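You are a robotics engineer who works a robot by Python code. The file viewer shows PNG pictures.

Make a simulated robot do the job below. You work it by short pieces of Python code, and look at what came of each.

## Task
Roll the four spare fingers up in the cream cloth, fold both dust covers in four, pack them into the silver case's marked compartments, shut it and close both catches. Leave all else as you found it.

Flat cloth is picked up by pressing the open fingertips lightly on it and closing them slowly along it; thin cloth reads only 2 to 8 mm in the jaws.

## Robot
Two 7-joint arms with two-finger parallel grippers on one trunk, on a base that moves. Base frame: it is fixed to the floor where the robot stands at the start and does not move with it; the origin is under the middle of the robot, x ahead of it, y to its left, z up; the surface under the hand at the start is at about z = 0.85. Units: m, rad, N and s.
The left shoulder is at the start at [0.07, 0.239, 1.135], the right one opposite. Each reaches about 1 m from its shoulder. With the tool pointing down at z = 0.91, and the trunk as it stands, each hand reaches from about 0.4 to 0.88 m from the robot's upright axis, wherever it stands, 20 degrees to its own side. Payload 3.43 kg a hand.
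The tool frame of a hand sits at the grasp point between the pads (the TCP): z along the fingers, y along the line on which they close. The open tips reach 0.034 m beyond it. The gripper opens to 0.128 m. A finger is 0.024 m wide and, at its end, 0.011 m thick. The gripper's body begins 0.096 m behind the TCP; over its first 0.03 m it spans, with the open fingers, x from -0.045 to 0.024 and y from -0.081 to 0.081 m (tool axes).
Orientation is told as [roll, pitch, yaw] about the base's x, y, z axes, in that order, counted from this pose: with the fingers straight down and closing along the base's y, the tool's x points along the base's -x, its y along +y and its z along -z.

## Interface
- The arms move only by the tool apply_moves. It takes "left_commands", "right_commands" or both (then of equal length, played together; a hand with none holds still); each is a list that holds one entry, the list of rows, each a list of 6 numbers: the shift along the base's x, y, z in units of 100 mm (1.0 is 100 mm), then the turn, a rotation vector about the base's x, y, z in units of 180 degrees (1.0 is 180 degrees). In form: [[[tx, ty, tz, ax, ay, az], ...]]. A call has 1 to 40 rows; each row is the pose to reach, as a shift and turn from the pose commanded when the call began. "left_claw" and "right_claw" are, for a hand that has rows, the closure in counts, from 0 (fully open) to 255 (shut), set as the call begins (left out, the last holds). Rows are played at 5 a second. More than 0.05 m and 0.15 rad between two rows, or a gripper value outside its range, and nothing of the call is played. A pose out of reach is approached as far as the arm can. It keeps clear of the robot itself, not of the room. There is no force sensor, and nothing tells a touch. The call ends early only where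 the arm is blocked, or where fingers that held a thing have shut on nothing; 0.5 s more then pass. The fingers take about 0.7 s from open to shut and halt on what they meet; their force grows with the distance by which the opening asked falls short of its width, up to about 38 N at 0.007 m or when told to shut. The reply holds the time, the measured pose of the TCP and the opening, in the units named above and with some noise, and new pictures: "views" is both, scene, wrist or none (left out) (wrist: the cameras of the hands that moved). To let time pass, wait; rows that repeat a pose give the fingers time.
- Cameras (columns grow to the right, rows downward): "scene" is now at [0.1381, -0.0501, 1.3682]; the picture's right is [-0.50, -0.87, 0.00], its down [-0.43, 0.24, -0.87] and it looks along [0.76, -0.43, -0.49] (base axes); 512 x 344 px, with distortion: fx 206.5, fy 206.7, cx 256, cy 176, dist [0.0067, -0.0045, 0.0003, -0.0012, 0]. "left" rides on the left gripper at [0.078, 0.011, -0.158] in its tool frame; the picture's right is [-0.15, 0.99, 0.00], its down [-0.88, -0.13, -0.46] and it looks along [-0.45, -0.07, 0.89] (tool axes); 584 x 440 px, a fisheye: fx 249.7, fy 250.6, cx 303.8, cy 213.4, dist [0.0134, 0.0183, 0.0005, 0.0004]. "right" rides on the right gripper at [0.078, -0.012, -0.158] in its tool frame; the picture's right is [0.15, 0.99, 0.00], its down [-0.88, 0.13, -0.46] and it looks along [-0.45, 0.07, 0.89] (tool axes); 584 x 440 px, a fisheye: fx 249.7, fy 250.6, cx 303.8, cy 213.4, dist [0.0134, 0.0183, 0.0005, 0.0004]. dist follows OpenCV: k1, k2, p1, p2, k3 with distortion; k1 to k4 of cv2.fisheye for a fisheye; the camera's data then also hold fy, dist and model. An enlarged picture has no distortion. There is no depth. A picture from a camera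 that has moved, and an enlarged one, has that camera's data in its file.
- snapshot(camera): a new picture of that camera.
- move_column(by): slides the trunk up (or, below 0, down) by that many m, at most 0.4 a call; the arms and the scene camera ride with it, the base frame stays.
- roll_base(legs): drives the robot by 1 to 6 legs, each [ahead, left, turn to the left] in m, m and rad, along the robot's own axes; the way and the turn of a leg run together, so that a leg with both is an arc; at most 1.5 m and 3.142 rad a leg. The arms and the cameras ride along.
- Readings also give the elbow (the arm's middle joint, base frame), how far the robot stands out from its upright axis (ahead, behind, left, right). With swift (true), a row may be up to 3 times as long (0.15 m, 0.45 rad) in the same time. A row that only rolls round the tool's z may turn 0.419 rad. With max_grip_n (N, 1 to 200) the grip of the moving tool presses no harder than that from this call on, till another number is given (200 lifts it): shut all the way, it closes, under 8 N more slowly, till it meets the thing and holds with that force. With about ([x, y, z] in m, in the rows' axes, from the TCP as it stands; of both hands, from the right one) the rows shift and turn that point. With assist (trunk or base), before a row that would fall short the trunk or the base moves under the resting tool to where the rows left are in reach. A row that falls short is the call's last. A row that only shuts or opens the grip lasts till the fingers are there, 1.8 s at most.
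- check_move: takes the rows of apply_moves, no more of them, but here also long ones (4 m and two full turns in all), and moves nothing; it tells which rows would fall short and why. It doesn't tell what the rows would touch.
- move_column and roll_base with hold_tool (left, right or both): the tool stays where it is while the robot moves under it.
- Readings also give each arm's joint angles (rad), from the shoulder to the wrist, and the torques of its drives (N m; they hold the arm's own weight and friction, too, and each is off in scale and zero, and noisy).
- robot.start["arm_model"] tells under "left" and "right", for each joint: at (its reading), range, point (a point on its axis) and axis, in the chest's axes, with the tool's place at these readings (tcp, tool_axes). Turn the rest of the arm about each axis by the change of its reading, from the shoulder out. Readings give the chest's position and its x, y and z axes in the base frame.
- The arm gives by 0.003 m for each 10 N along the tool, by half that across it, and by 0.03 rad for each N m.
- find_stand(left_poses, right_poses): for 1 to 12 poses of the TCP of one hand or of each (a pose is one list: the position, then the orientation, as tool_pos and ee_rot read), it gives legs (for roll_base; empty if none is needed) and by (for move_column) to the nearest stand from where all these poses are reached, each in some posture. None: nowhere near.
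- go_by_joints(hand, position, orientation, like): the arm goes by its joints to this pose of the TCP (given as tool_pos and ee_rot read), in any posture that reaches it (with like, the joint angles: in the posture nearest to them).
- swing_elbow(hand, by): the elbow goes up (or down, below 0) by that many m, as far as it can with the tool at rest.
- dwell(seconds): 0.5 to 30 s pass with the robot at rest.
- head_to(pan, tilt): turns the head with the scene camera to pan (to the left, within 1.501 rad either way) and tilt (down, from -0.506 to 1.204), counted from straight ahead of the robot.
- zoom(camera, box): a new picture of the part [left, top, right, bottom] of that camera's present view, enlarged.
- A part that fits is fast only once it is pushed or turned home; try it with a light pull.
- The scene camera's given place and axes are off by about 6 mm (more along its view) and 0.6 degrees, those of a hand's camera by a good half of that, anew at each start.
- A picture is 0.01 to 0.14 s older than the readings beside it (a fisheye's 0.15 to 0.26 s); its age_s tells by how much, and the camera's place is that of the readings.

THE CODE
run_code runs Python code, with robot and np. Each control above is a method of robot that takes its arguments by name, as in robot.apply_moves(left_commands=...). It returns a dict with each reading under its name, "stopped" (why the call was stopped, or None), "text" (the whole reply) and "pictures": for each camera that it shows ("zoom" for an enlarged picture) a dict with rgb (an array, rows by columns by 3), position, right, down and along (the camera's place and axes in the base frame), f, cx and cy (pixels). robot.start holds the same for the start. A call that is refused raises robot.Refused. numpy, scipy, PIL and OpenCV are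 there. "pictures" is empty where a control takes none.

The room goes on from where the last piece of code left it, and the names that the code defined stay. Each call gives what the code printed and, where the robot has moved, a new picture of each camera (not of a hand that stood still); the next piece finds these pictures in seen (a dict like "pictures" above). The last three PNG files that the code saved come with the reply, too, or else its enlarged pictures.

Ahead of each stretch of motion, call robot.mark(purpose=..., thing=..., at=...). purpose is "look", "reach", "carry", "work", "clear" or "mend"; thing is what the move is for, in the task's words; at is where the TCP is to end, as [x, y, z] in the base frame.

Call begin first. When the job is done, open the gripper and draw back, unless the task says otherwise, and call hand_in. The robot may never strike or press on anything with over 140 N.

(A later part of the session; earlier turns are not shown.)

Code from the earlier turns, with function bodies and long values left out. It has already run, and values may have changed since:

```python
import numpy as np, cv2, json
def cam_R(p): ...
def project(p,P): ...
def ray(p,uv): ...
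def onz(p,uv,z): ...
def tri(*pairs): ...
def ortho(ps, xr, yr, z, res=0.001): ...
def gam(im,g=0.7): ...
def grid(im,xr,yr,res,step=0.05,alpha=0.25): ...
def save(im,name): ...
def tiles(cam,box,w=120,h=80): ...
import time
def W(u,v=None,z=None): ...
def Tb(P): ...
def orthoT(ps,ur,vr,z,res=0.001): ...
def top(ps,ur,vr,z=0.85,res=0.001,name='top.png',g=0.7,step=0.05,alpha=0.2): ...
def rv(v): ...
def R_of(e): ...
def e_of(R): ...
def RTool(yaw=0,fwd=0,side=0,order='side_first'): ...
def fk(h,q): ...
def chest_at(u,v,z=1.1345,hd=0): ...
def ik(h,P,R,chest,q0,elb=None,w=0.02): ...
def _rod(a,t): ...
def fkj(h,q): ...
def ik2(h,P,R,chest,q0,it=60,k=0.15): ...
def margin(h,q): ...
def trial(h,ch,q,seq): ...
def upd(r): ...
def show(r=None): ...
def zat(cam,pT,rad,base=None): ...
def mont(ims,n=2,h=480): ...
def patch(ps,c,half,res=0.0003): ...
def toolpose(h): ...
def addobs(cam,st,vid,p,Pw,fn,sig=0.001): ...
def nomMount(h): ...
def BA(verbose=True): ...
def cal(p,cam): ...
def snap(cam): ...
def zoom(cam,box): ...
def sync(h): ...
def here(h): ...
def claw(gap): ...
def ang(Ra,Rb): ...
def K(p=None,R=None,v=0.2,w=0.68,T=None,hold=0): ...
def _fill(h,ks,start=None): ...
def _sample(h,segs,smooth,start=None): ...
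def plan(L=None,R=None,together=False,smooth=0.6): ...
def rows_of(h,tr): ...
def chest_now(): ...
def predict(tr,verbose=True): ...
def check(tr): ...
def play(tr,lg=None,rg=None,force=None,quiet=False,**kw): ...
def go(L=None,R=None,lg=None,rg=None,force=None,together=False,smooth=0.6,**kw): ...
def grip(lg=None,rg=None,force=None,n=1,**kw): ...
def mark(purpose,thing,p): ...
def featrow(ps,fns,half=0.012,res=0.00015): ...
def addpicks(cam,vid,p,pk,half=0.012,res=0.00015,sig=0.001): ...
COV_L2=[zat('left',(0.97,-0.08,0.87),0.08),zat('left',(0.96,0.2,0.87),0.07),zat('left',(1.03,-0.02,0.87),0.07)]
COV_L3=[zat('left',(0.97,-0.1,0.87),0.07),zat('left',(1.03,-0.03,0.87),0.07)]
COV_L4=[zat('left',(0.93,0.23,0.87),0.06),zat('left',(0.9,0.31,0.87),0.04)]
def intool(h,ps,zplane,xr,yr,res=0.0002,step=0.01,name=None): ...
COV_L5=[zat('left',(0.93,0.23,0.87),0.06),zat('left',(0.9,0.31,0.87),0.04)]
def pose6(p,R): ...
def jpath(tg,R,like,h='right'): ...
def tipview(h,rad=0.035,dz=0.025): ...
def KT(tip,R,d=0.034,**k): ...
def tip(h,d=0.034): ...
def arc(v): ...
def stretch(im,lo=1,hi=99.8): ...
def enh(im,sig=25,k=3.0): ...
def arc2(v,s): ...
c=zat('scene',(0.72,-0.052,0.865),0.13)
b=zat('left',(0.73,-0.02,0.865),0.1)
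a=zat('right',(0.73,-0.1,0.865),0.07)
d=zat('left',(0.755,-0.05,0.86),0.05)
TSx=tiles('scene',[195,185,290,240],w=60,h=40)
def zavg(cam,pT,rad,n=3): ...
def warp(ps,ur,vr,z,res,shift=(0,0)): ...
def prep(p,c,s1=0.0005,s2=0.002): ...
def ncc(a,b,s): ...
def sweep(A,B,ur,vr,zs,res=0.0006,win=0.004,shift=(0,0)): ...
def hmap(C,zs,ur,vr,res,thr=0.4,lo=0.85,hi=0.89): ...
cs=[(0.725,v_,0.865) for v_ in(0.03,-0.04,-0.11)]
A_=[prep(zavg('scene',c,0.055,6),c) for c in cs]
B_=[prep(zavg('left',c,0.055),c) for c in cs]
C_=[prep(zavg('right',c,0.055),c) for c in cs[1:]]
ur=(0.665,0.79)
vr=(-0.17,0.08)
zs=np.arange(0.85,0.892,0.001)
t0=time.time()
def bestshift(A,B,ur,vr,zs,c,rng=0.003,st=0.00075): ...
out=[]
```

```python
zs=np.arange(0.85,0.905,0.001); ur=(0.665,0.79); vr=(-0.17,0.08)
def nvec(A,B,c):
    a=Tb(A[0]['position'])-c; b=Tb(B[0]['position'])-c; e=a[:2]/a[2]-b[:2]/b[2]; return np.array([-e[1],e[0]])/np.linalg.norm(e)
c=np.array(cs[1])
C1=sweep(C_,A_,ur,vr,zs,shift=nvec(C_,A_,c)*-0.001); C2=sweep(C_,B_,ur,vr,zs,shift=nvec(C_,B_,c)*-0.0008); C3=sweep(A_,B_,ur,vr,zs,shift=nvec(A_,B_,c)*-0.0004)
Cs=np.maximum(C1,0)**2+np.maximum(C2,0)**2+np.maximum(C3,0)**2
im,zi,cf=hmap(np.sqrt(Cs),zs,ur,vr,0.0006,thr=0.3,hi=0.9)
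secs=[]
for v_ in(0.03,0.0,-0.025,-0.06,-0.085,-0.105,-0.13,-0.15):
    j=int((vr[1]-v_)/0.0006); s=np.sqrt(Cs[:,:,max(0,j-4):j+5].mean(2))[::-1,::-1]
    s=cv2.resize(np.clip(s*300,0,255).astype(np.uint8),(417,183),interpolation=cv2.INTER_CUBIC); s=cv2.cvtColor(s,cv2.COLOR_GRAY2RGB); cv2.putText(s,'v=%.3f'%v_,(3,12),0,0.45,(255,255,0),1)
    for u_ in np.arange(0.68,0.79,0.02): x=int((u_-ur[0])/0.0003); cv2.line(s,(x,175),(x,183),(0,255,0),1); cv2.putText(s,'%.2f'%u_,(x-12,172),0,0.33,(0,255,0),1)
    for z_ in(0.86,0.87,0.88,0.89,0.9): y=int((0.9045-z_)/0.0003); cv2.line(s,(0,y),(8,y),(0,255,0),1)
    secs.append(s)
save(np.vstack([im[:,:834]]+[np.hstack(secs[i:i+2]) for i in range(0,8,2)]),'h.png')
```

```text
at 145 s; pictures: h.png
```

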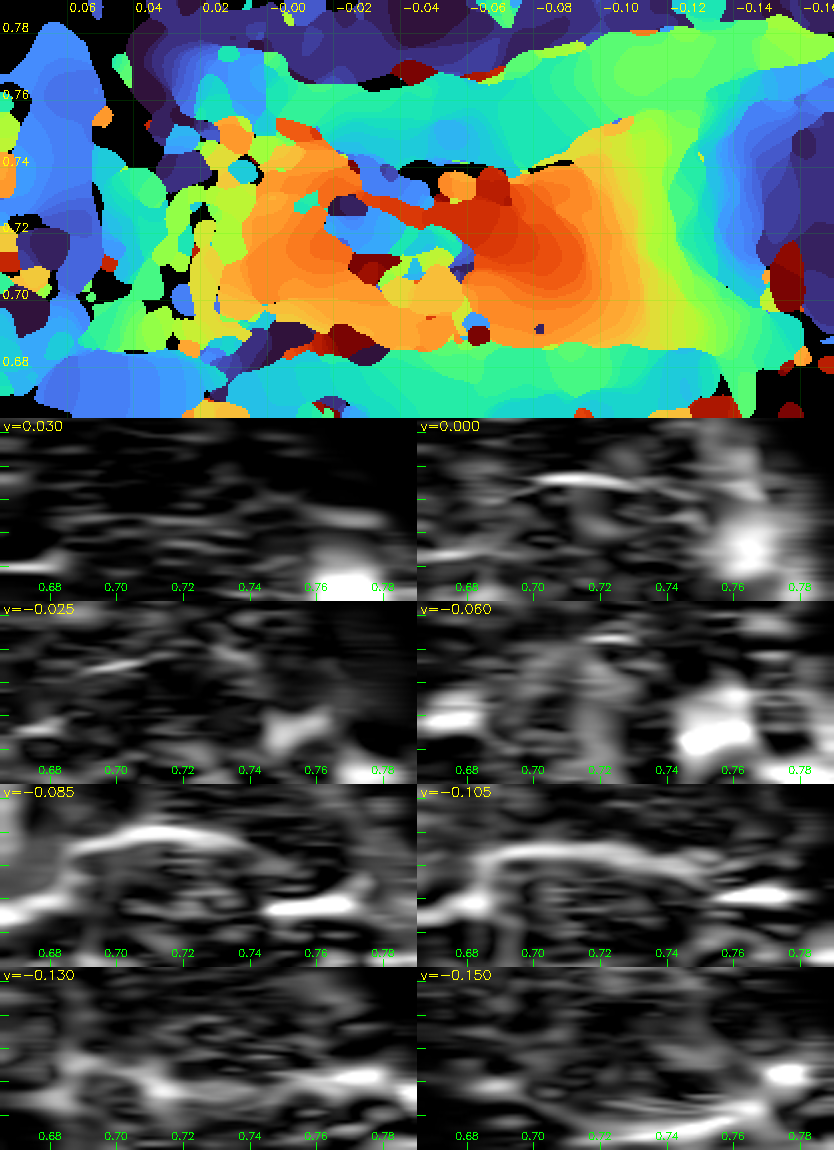

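```python
RL=RTool(90,0,9); RR=RTool(90,0,-9)
tr=plan(L=[KT((0.80,0.08,0.94),RTool(70,0,6),v=0.15),KT((0.776,0.036,0.895),RL,v=0.08)],R=[KT((0.76,-0.115,0.912),RTool(90,0,-7),v=0.1),KT((0.778,-0.128,0.895),RR,v=0.08)],together=True); predict(tr); print(check(tr))
mark('mend','cream cloth',Tb(tr['right'][-1][0]))
play(tr,lg=0.032,rg=0.032,force=200)
def stereo(cams,cs,ur,vr,zs,rad=0.055,res=0.0006,win=0.004,navg={'scene':6,'left':3,'right':3},fit=True):
    V_={c:[prep(zavg(c,p,rad,navg[c]),p) for p in cs] for c in cams}; c0=np.mean(cs,0); tot=0
    for i in range(len(cams)):
        for j in range(i+1,len(cams)):
            A,B=V_[cams[i]],V_[cams[j]]; n=nvec(A,B,c0)
            sc=[(float(np.mean(np.maximum(sweep(A,B,ur,vr,zs[::1],res=0.001,shift=n*s).max(0),0)**3)),s) for s in np.arange(-0.00225,0.0023,0.00075)]
            tot=tot+np.maximum(sweep(A,B,ur,vr,zs,res,win,n*max(sc)[1]),0)**2
    return np.sqrt(tot),V_
def sections(Cs,zs,ur,vr,vs,res=0.0006,px=0.0003,n=2):
    secs=[]
    for v_ in vs:
        j=int((vr[1]-v_)/res); s=np.sqrt((Cs[:,:,max(0,j-4):j+5]**2).mean(2))[::-1,::-1]
        s=cv2.resize(np.clip(s*300,0,255).astype(np.uint8),(int((ur[1]-ur[0])/px),int((zs[-1]-zs[0]+0.001)/px)),interpolation=cv2.INTER_CUBIC); s=cv2.cvtColor(s,cv2.COLOR_GRAY2RGB); H=s.shape[0]; cv2.putText(s,'v=%.3f'%v_,(12,12),0,0.45,(255,255,0),1)
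        for u_ in np.arange(np.ceil(ur[0]/0.02)*0.02,ur[1],0.02): x=int((u_-ur[0])/px); cv2.line(s,(x,H-8),(x,H),(0,255,0),1); cv2.putText(s,'%.2f'%u_,(x-12,H-10),0,0.33,(0,255,0),1)
        for z_ in np.arange(0.86,zs[-1],0.01): y=int((zs[-1]+0.0005-z_)/px); cv2.line(s,(0,y),(8,y),(0,255,0),1)
        s[-1]=90; s[:,-1]=90; secs.append(s)
    return mont(secs,n,secs[0].shape[0])
a=zat('left',(0.765,0.03,0.865),0.04); b=zat('right',(0.765,-0.135,0.865),0.04); c=zat('scene',(0.74,-0.047,0.87),0.12); d=zat('left',(0.75,-0.09,0.87),0.06)
save(mont([enh(x['rgb'],k=0.8) for x in(a,b,d,c)],2,520),'g2.png')
ur=(0.665,0.80); vr=(-0.17,0.08); zs=np.arange(0.85,0.902,0.001)
Cs,V_=stereo(['scene','left','right'],[(0.735,v_,0.865) for v_ in(0.03,-0.045,-0.12)],ur,vr,zs)
im,zi,cf=hmap(Cs,zs,ur,vr,0.0006,thr=0.3,hi=0.9); s=sections(Cs,zs,ur,vr,(0.05,0.03,0.0,-0.04,-0.08,-0.105,-0.125,-0.145))
save(np.vstack([np.pad(im,((0,0),(0,max(0,s.shape[1]-im.shape[1])),(0,0))),s]),'h.png')
```

```text
left rows 14 model err 0.000 margin 0.55 elbow v max 0.33 zmin 1.23 q [ 1.51  0.95 -1.73  1.89 -1.58  1.25 -0.64]
right rows 14 model err 0.000 margin 0.26 elbow v max -0.39 zmin 1.20 q [ 1.46  0.12 -1.67  1.57  1.48 -1.3  -0.11]
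every row is in reach
l at [0.7761 0.0415 0.9277] err mm [ 0.1  0.2 -0.9] 0.005 gap 0.0317 elb [0.55 0.33 1.24] q [ 1.53  0.96 -1.78  1.9  -1.57  1.22 -0.64] t 148.5
r at [ 0.778  -0.1334  0.9288] err mm [ 0.  -0.1  0.2] 0.001 gap 0.032 elb [ 0.71 -0.5   1.21] q [ 1.48  0.11 -1.69  1.58  1.49 -1.28 -0.1 ] t 148.5
at 148 s; pictures: scene, right, left, g2.png, h.png
```

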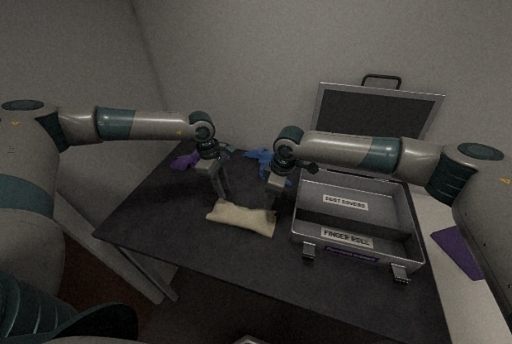

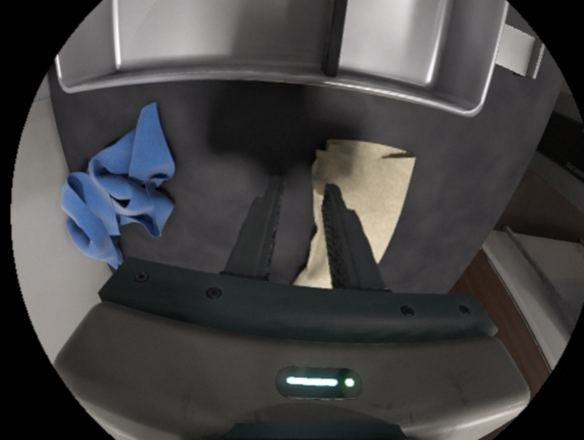

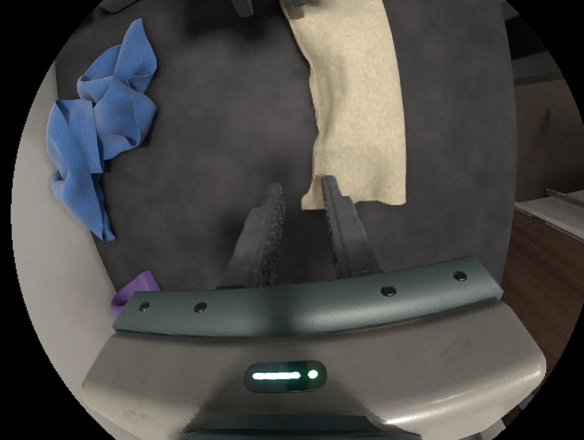

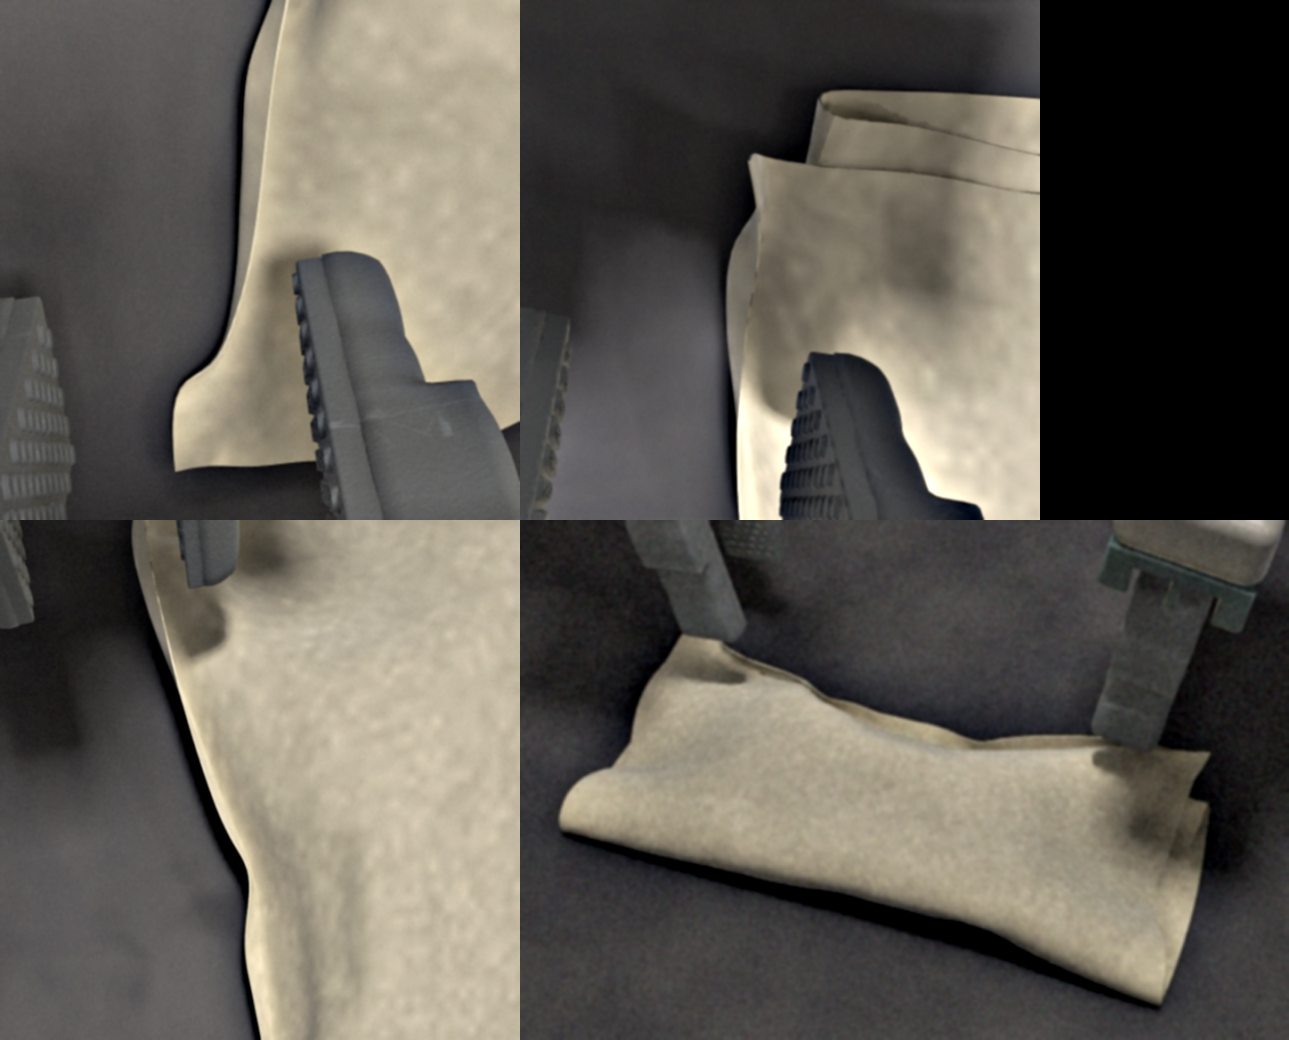

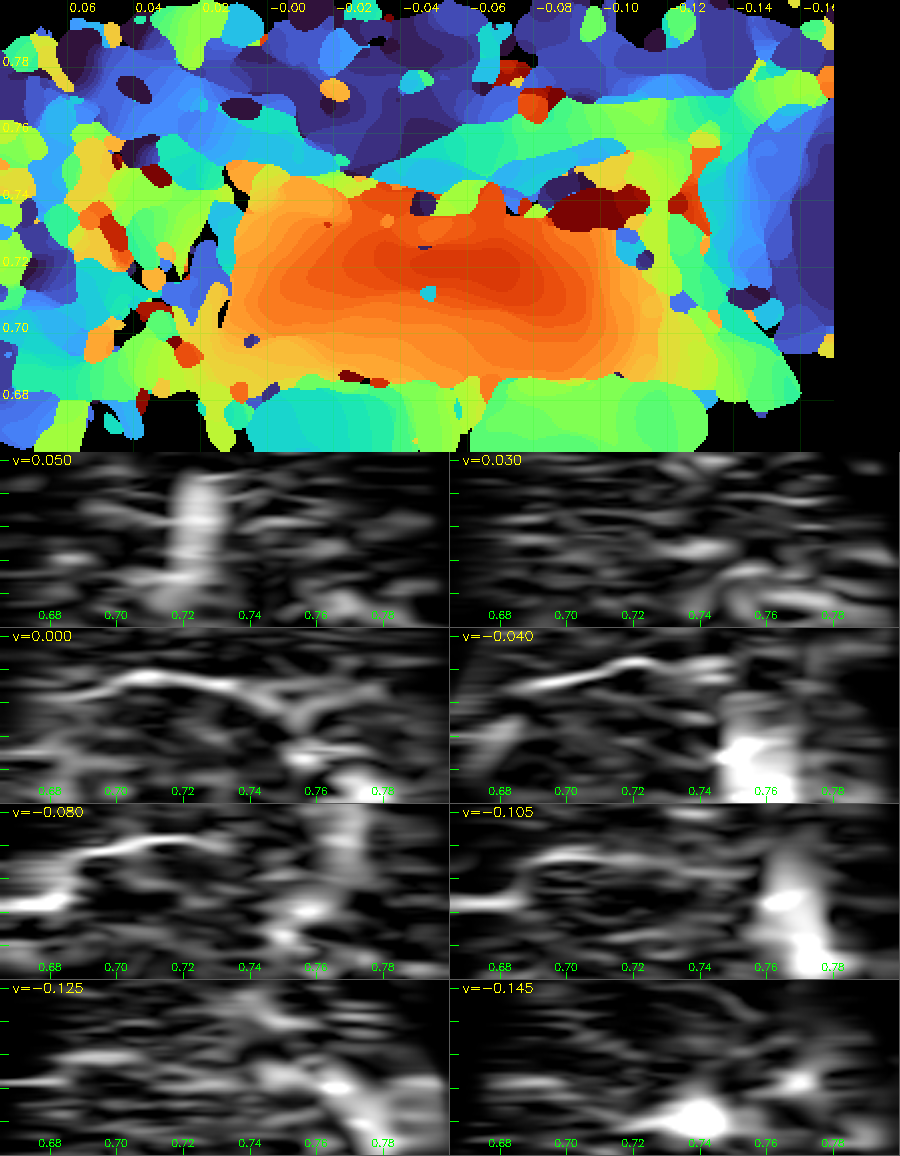

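```python
mark('mend','cream cloth',(0.774,-0.139,0.893))
go(L=[KT((0.772,0.04,0.875),RL,v=0.06),KT((0.772,0.04,0.8565),RL,v=0.04)],R=[KT((0.7745,-0.133,0.878),RR,v=0.06),KT((0.7745,-0.133,0.859),RR,v=0.04)],together=True,lg=0.02,rg=0.02,force=200,smooth=0.4)
a0=tipview('left',0.03); b0=tipview('right',0.03)
go(L=[KT((0.767,0.04,0.8565),RL,T=0.7)],R=[KT((0.7695,-0.133,0.859),RR,T=0.7)],lg=0,rg=0,force=20,smooth=0.4)
save(mont([enh(x['rgb'],k=0.8) for x in(a0,b0,tipview('left',0.03),tipview('right',0.03))],4,420),'g2.png')
```

```text
l at [0.7725 0.0451 0.8896] err mm [ 0.5 -0.2 -0.5] 0.004 gap 0.0198 elb [0.56 0.32 1.22] q [ 1.49  0.95 -1.82  1.88 -1.62  1.16 -0.65] t 150.4
r at [ 0.7741 -0.1385  0.8926] err mm [-0.4 -0.1  0. ] 0.003 gap 0.0201 elb [ 0.71 -0.5   1.19] q [ 1.43  0.12 -1.72  1.57  1.44 -1.25 -0.1 ] t 150.4
l at [0.7675 0.0455 0.8895] err mm [ 0.5  0.2 -0.6] 0.003 gap 0.0017 elb [0.55 0.33 1.22] q [ 1.48  0.96 -1.82  1.9  -1.63  1.16 -0.64] t 152.8
r at [ 0.7699 -0.1387  0.8922] err mm [ 0.4 -0.4 -0.4] 0.003 gap 0.0017 elb [ 0.71 -0.5   1.19] q [ 1.42  0.12 -1.72  1.59  1.43 -1.25 -0.08] t 152.8
at 153 s; pictures: scene, right, left, g2.png
```

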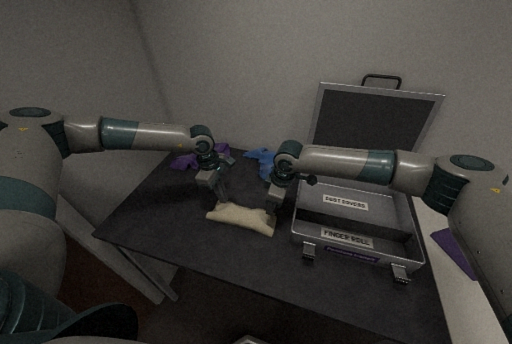

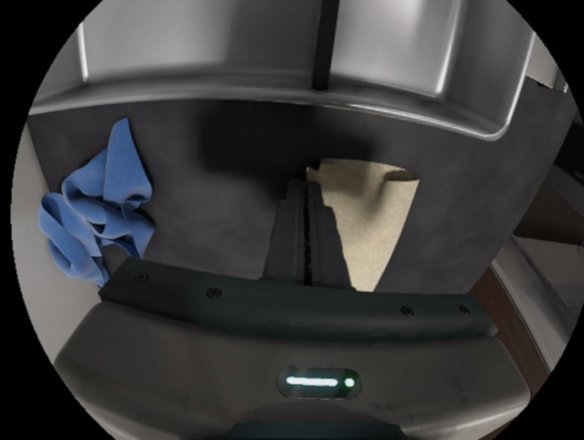

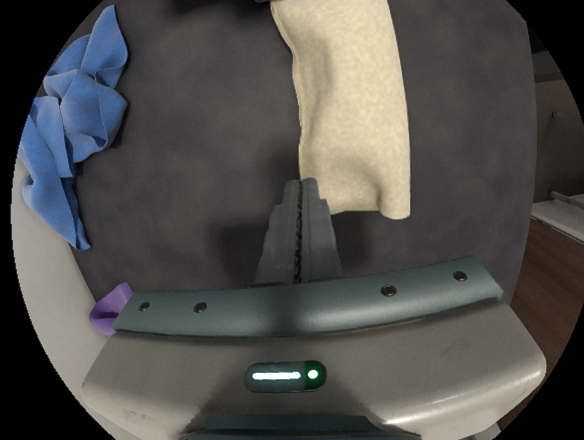

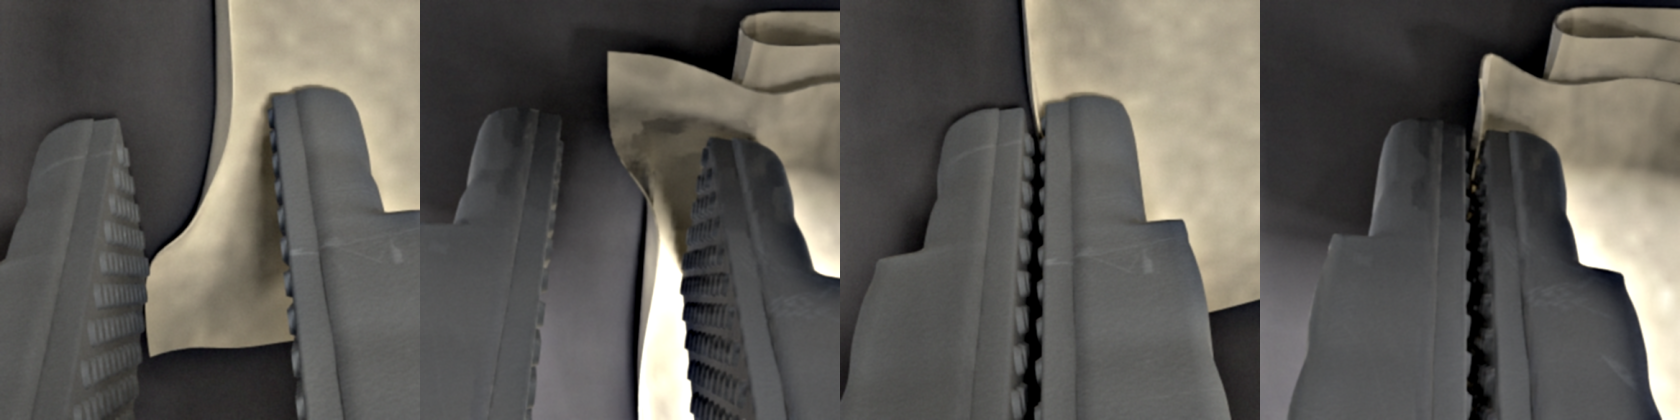

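```python
mark('mend','cream cloth',(0.80,-0.139,0.893))
go(L=[KT((0.780,0.042,0.865),RTool(90,10,7),v=0.025),KT((0.793,0.043,0.861),RTool(90,20,7),v=0.02)],R=[KT((0.781,-0.135,0.866),RTool(90,10,-7),v=0.025),KT((0.793,-0.136,0.861),RTool(90,20,-7),v=0.02)],together=True,smooth=0.4)
def rollview(uc=0.735,ur=(0.665,0.81),cams=('scene','left','right'),vc=-0.047):
    c=zat('scene',(uc,vc,0.87),0.13); a=zat('left',(uc,vc+0.02,0.87),0.08); b=zat('right',(uc,vc-0.11,0.865),0.045)
    save(mont([enh(x['rgb'],k=0.8) for x in(a,b,c)],3,480),'g2.png')
    vr=(vc-0.123,vc+0.127); zs=np.arange(0.85,0.902,0.001)
    Cs,V_=stereo(list(cams),[(uc,vc+d,0.865) for d in(0.075,0,-0.075)],ur,vr,zs)
    im,zi,cf=hmap(Cs,zs,ur,vr,0.0006,thr=0.3,hi=0.9); s=sections(Cs,zs,ur,vr,[vc+d for d in(0.045,0.015,-0.015,-0.045)])
    save(np.vstack([np.pad(im,((0,0),(0,max(0,s.shape[1]-im.shape[1])),(0,0))),np.pad(s,((0,0),(0,max(0,im.shape[1]-s.shape[1])),(0,0)))]),'h.png')
rollview()
```

```text
l at [0.8048 0.0476 0.8917] err mm [ 0.3  0.4 -1. ] 0.002 gap 0.0013 elb [0.62 0.26 1.22] q [ 1.47  0.75 -1.79  1.46 -1.29  1.46 -0.89] t 155.3
r at [ 0.8045 -0.1406  0.893 ] err mm [-0.  -0.5  0.3] 0.002 gap 0.0017 elb [ 0.7  -0.46  1.17] q [ 1.38  0.   -1.64  1.1   1.79 -1.47 -0.48] t 155.3
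at 155 s; pictures: scene, right, left, g2.png, h.png
```

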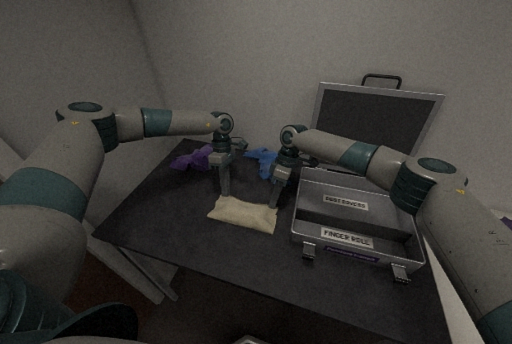

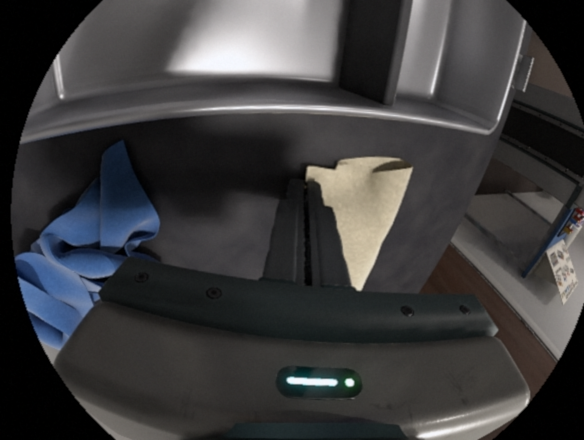

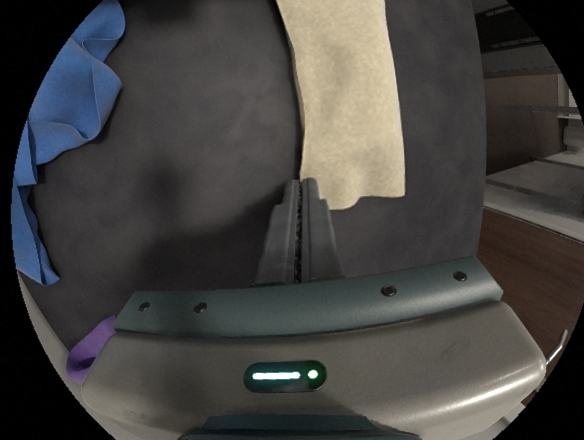

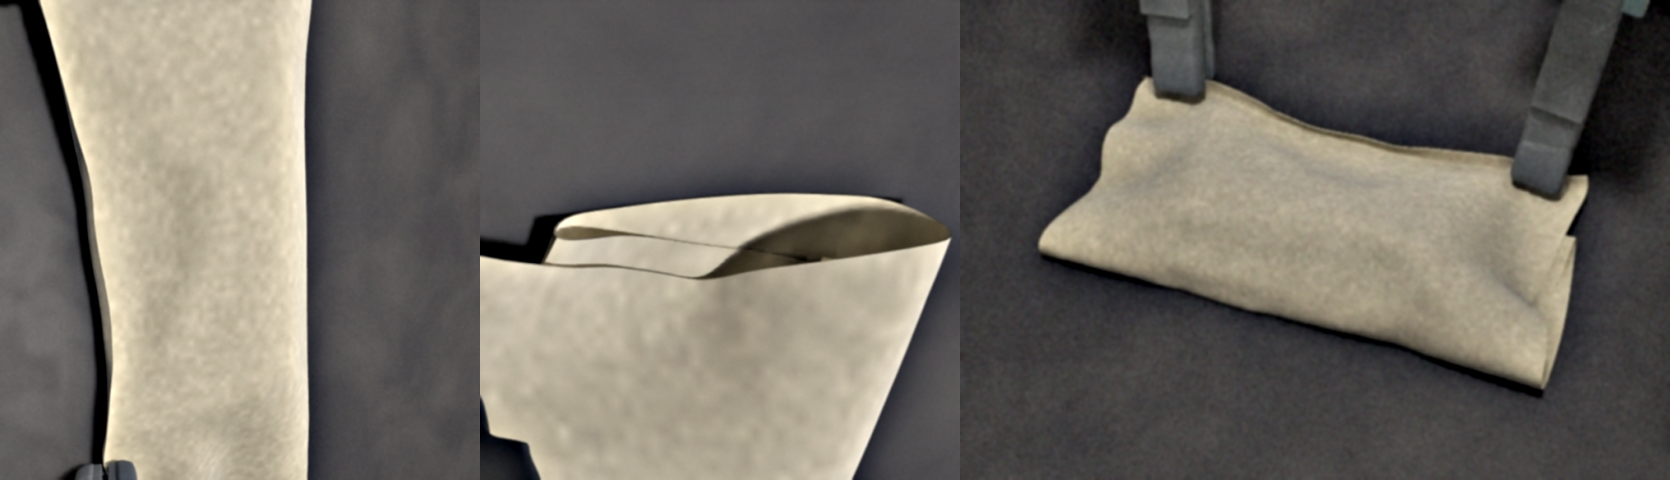

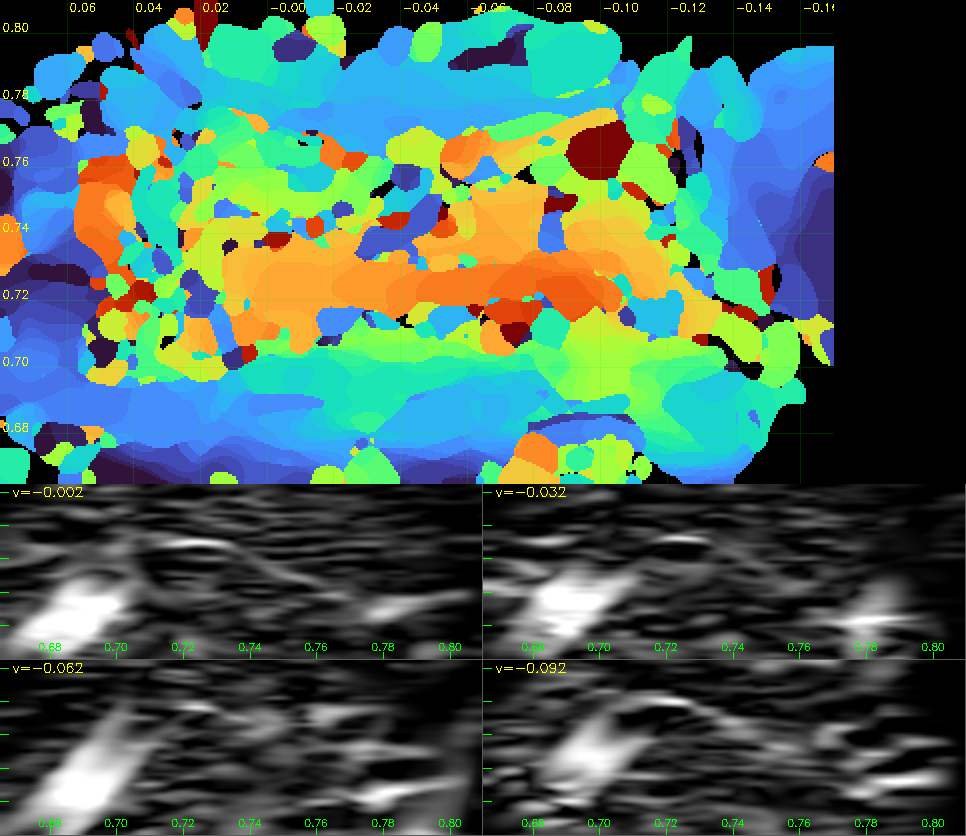

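```python
tr=plan(L=[KT((0.793,0.043,0.861),RTool(90,20,7),T=0.3),KT((0.802,0.043,0.874),RTool(90,20,7),v=0.04)],R=[KT((0.793,-0.136,0.861),RTool(90,20,-7),T=0.3),KT((0.802,-0.136,0.874),RTool(90,20,-7),v=0.04)],together=True,smooth=0.4)
mark('clear','cream cloth',Tb(tr['right'][-1][0]))
play(tr,lg=0.01,rg=0.01,force=200)
tr=plan(L=[KT((0.805,0.085,0.93),RTool(65,12,4),v=0.15),K((0.86,0.17,1.0),RTool(20))],R=[KT((0.79,-0.13,0.92),RTool(90,10,-4),v=0.1),KT((0.724,-0.05,0.912),RTool(90),v=0.1)]); predict(tr); print(check(tr))
mark('reach','finger roll',Tb(tr['right'][-1][0]))
play(tr)
rollview()
```

```text
l at [0.8134 0.0472 0.9048] err mm [-0.1  0.1 -0.9] 0.002 gap 0.0106 elb [0.62 0.26 1.23] q [ 1.5   0.74 -1.8   1.43 -1.27  1.48 -0.91] t 157.4
r at [ 0.8134 -0.1402  0.9062] err mm [-0.2 -0.1  0.5] 0.002 gap 0.0089 elb [ 0.7  -0.45  1.18] q [ 1.39 -0.01 -1.62  1.07  1.8  -1.49 -0.5 ] t 157.4
left rows 13 model err 0.000 margin 0.49 elbow v max 0.33 zmin 1.22 q [ 1.63  0.95 -1.71  1.53 -1.54  1.48 -2.21]
right rows 13 model err 0.000 margin 0.25 elbow v max -0.38 zmin 1.18 q [ 1.52 -0.15 -1.71  1.45  1.54 -1.43  0.03]
every row is in reach
l at [0.8606 0.1701 0.9991] err mm [ 0.6  0.1 -0.9] 0.004 gap 0.0106 elb [0.56 0.32 1.27] q [ 1.64  0.96 -1.72  1.54 -1.53  1.48 -2.21] t 160.4
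r at [ 0.7242 -0.0498  0.9463] err mm [0.2 0.2 0.3] 0.002 gap 0.0089 elb [ 0.7  -0.39  1.24] q [ 1.54 -0.16 -1.73  1.46  1.55 -1.41  0.04] t 160.4
at 160 s; pictures: scene, right, left, g2.png, h.png
```

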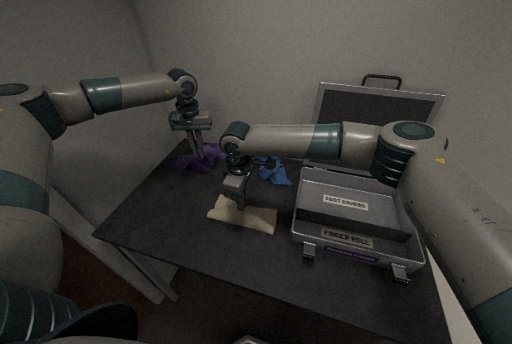

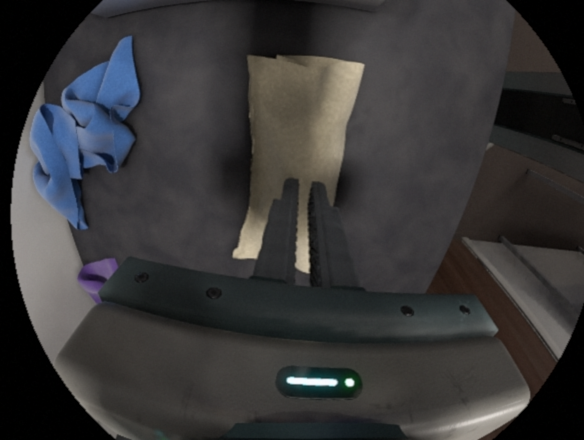

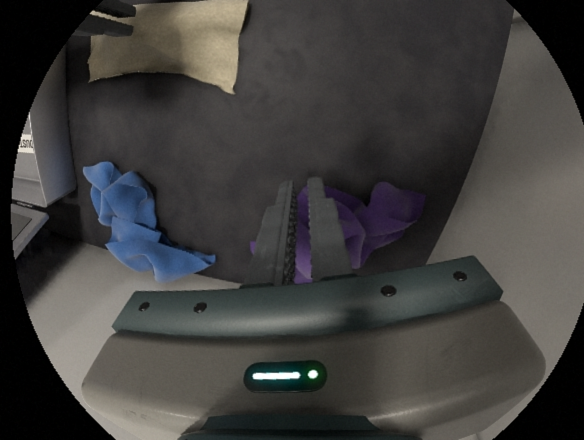

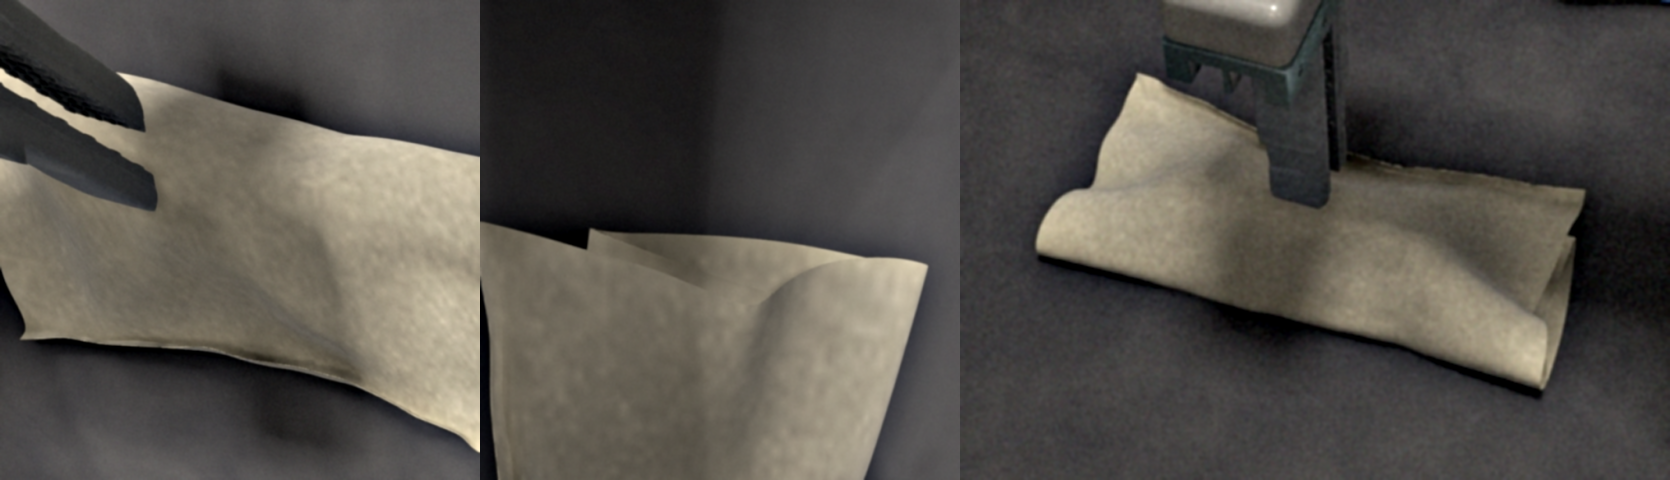

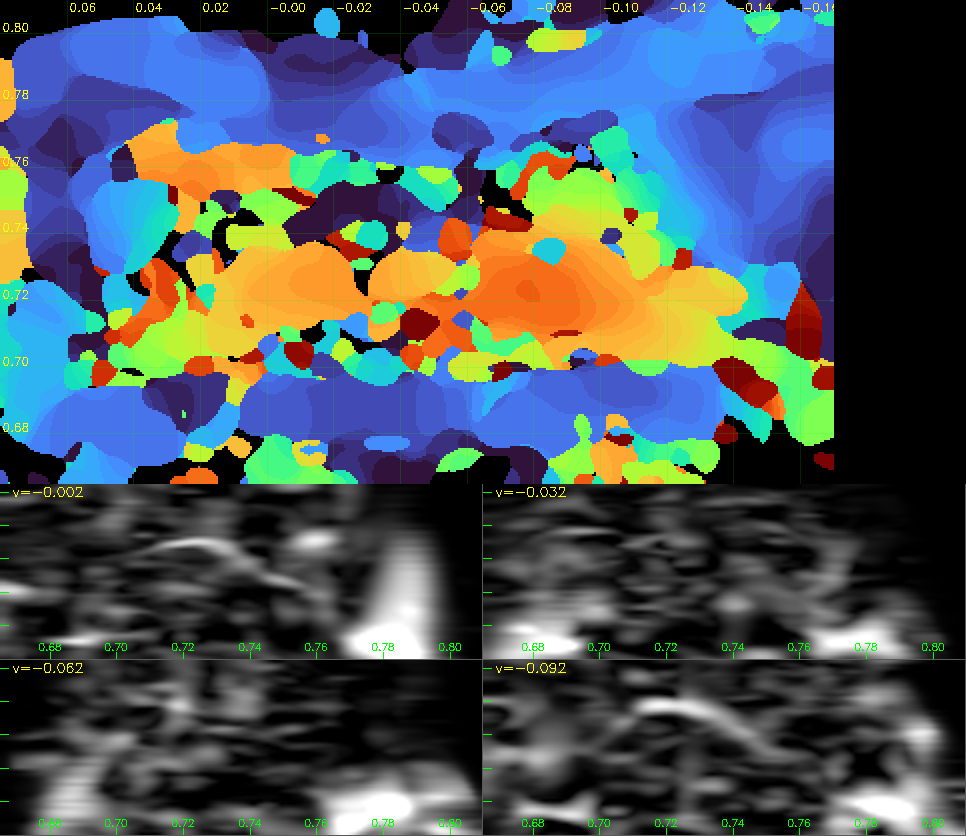

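```python
mark('reach','finger roll',(0.724,-0.05,0.8885))
go(R=[KT((0.724,-0.05,0.906),RTool(90),T=0.6),KT((0.724,-0.05,0.8545),RTool(90),v=0.05)],rg=0.084,force=200,smooth=0.4)
mark('carry','finger roll',(0.567,-0.40,0.8885))
grip(rg=0,force=10)
tr=plan(R=[KT((0.60,-0.06,0.8545),RTool(90),v=0.08),KT((0.567,-0.11,0.8545),RTool(90),v=0.08),KT((0.567,-0.402,0.8545),RTool(90),v=0.1)]); predict(tr); print(check(tr))
a=tipview('right',0.07); c=zat('scene',(0.73,-0.047,0.865),0.13); b=zat('left',(0.73,0.0,0.865),0.08)
save(mont([enh(x['rgb'],k=0.8) for x in(a,b,c)],3,480),'g2.png')
```

```text
r at [ 0.724  -0.05    0.8878] err mm [ 0.   0.  -0.7] 0.001 gap 0.0842 elb [ 0.7  -0.38  1.2 ] q [ 1.47 -0.17 -1.8   1.42  1.5  -1.34  0.03] t 163.7
r at [ 0.7238 -0.0503  0.8882] err mm [-0.2 -0.3 -0.3] 0.004 gap 0.0502 elb [ 0.7  -0.38  1.2 ] q [ 1.47 -0.17 -1.8   1.42  1.49 -1.35  0.04] t 166.4
right rows 30 model err 0.000 margin 0.03 elbow v max -0.38 zmin 1.19 q [ 1.46  0.67 -1.95  2.48  1.16 -1.37  0.3 ]
every row is in reach
at 167 s; pictures: scene, right, g2.png
```

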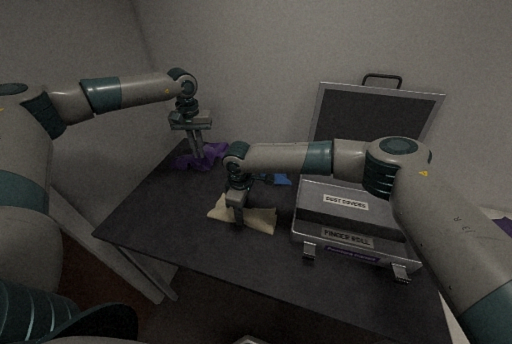

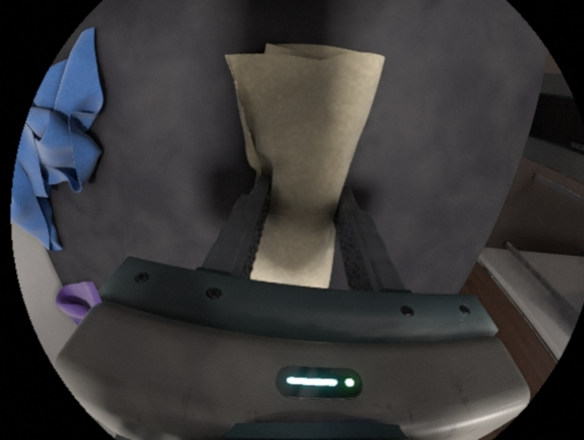

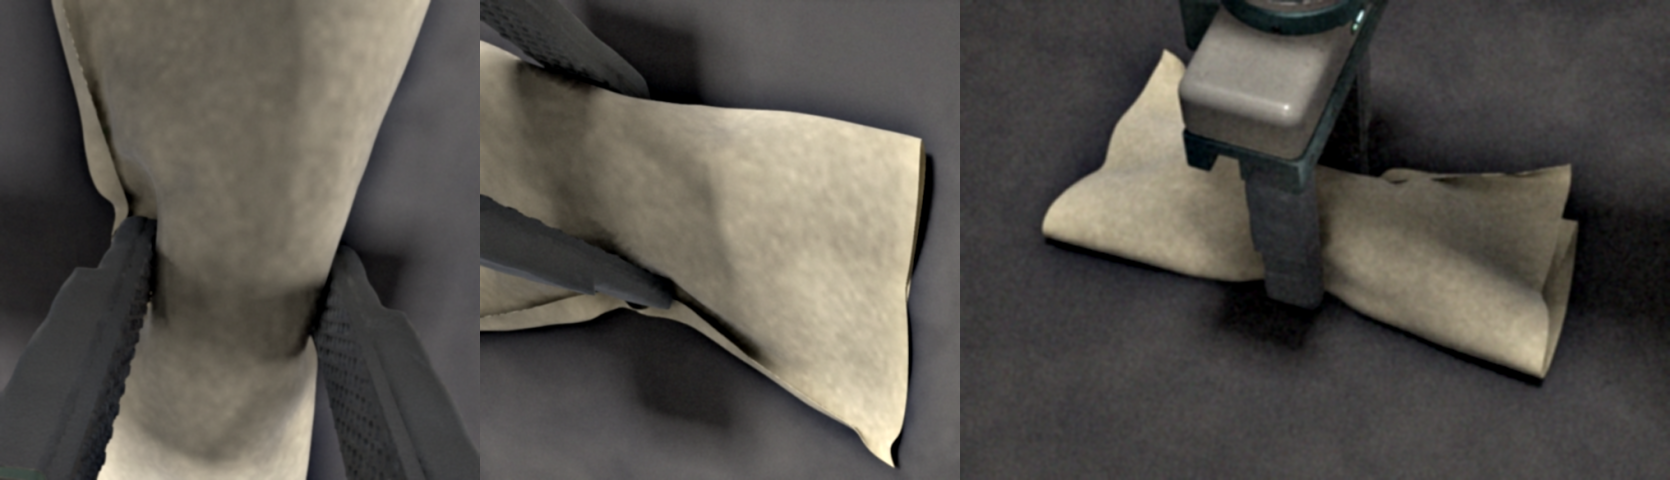

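```python
tr=plan(R=[KT((0.60,-0.06,0.8548),RTool(90),v=0.08),KT((0.568,-0.11,0.8548),RTool(90),v=0.08),KT((0.568,-0.395,0.8548),RTool(90),v=0.1)])
play(tr)
a=tipview('right',0.09); c=zat('scene',(0.57,-0.395,0.865),0.13)
save(mont([enh(x['rgb'],k=0.8) for x in(a,c)],2,520),'g2.png')
```

```text
r at [ 0.5678 -0.3949  0.8886] err mm [-0.2  0.1 -0.2] 0.004 gap 0.0502 elb [ 0.65 -0.71  1.23] q [ 1.55  0.6  -2.05  2.48  1.15 -1.29  0.37] t 172.8
at 173 s; pictures: scene, right, g2.png
```

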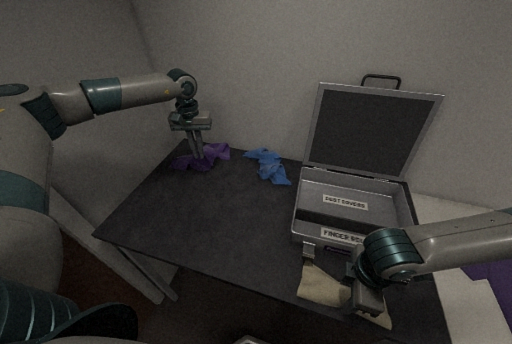

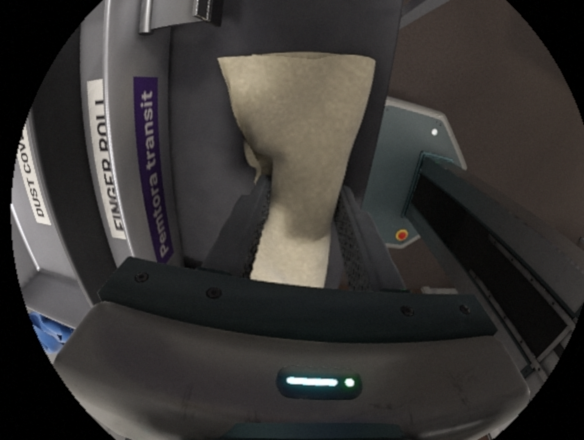

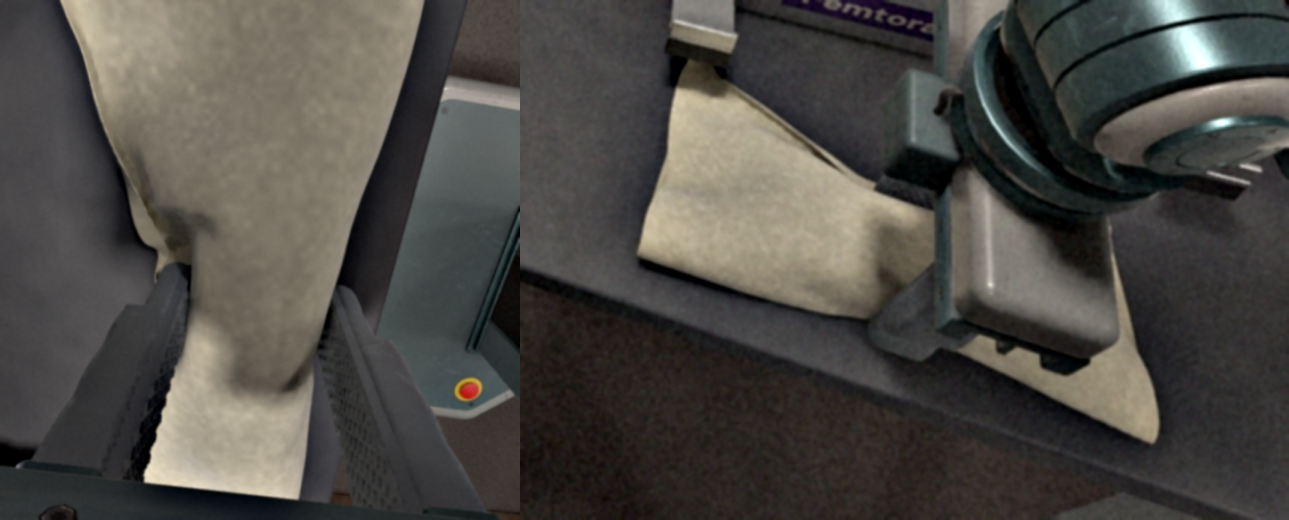

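```python
def cenh(im,g=0.6,k=1.0):
    f=im.astype(np.float32); f=cv2.GaussianBlur(f,(0,0),0.8); m=cv2.GaussianBlur(f,(0,0),12); b=255*(f/255)**g
    return np.clip(b+k*2*(f-m),0,255).astype(np.uint8)
bS=zavg('scene',(0.99,-0.06,0.865),0.12,6); bL=zavg('left',(0.99,-0.06,0.865),0.1,2)
save(mont([cenh(x['rgb']) for x in(COV_L2[0],COV_L3[0],COV_L3[1],bL,COV_L2[2],bS)],3,584),'blue.png')
pS=zavg('scene',(0.95,0.24,0.865),0.12,6); pL=zavg('left',(0.95,0.24,0.865),0.1,2)
save(mont([cenh(x['rgb']) for x in(COV_L2[1],COV_L4[0],COV_L4[1],pL,COV_L5[1],pS)],3,584),'purple.png')
```

```text
at 173 s; pictures: none, as the robot has not moved
```

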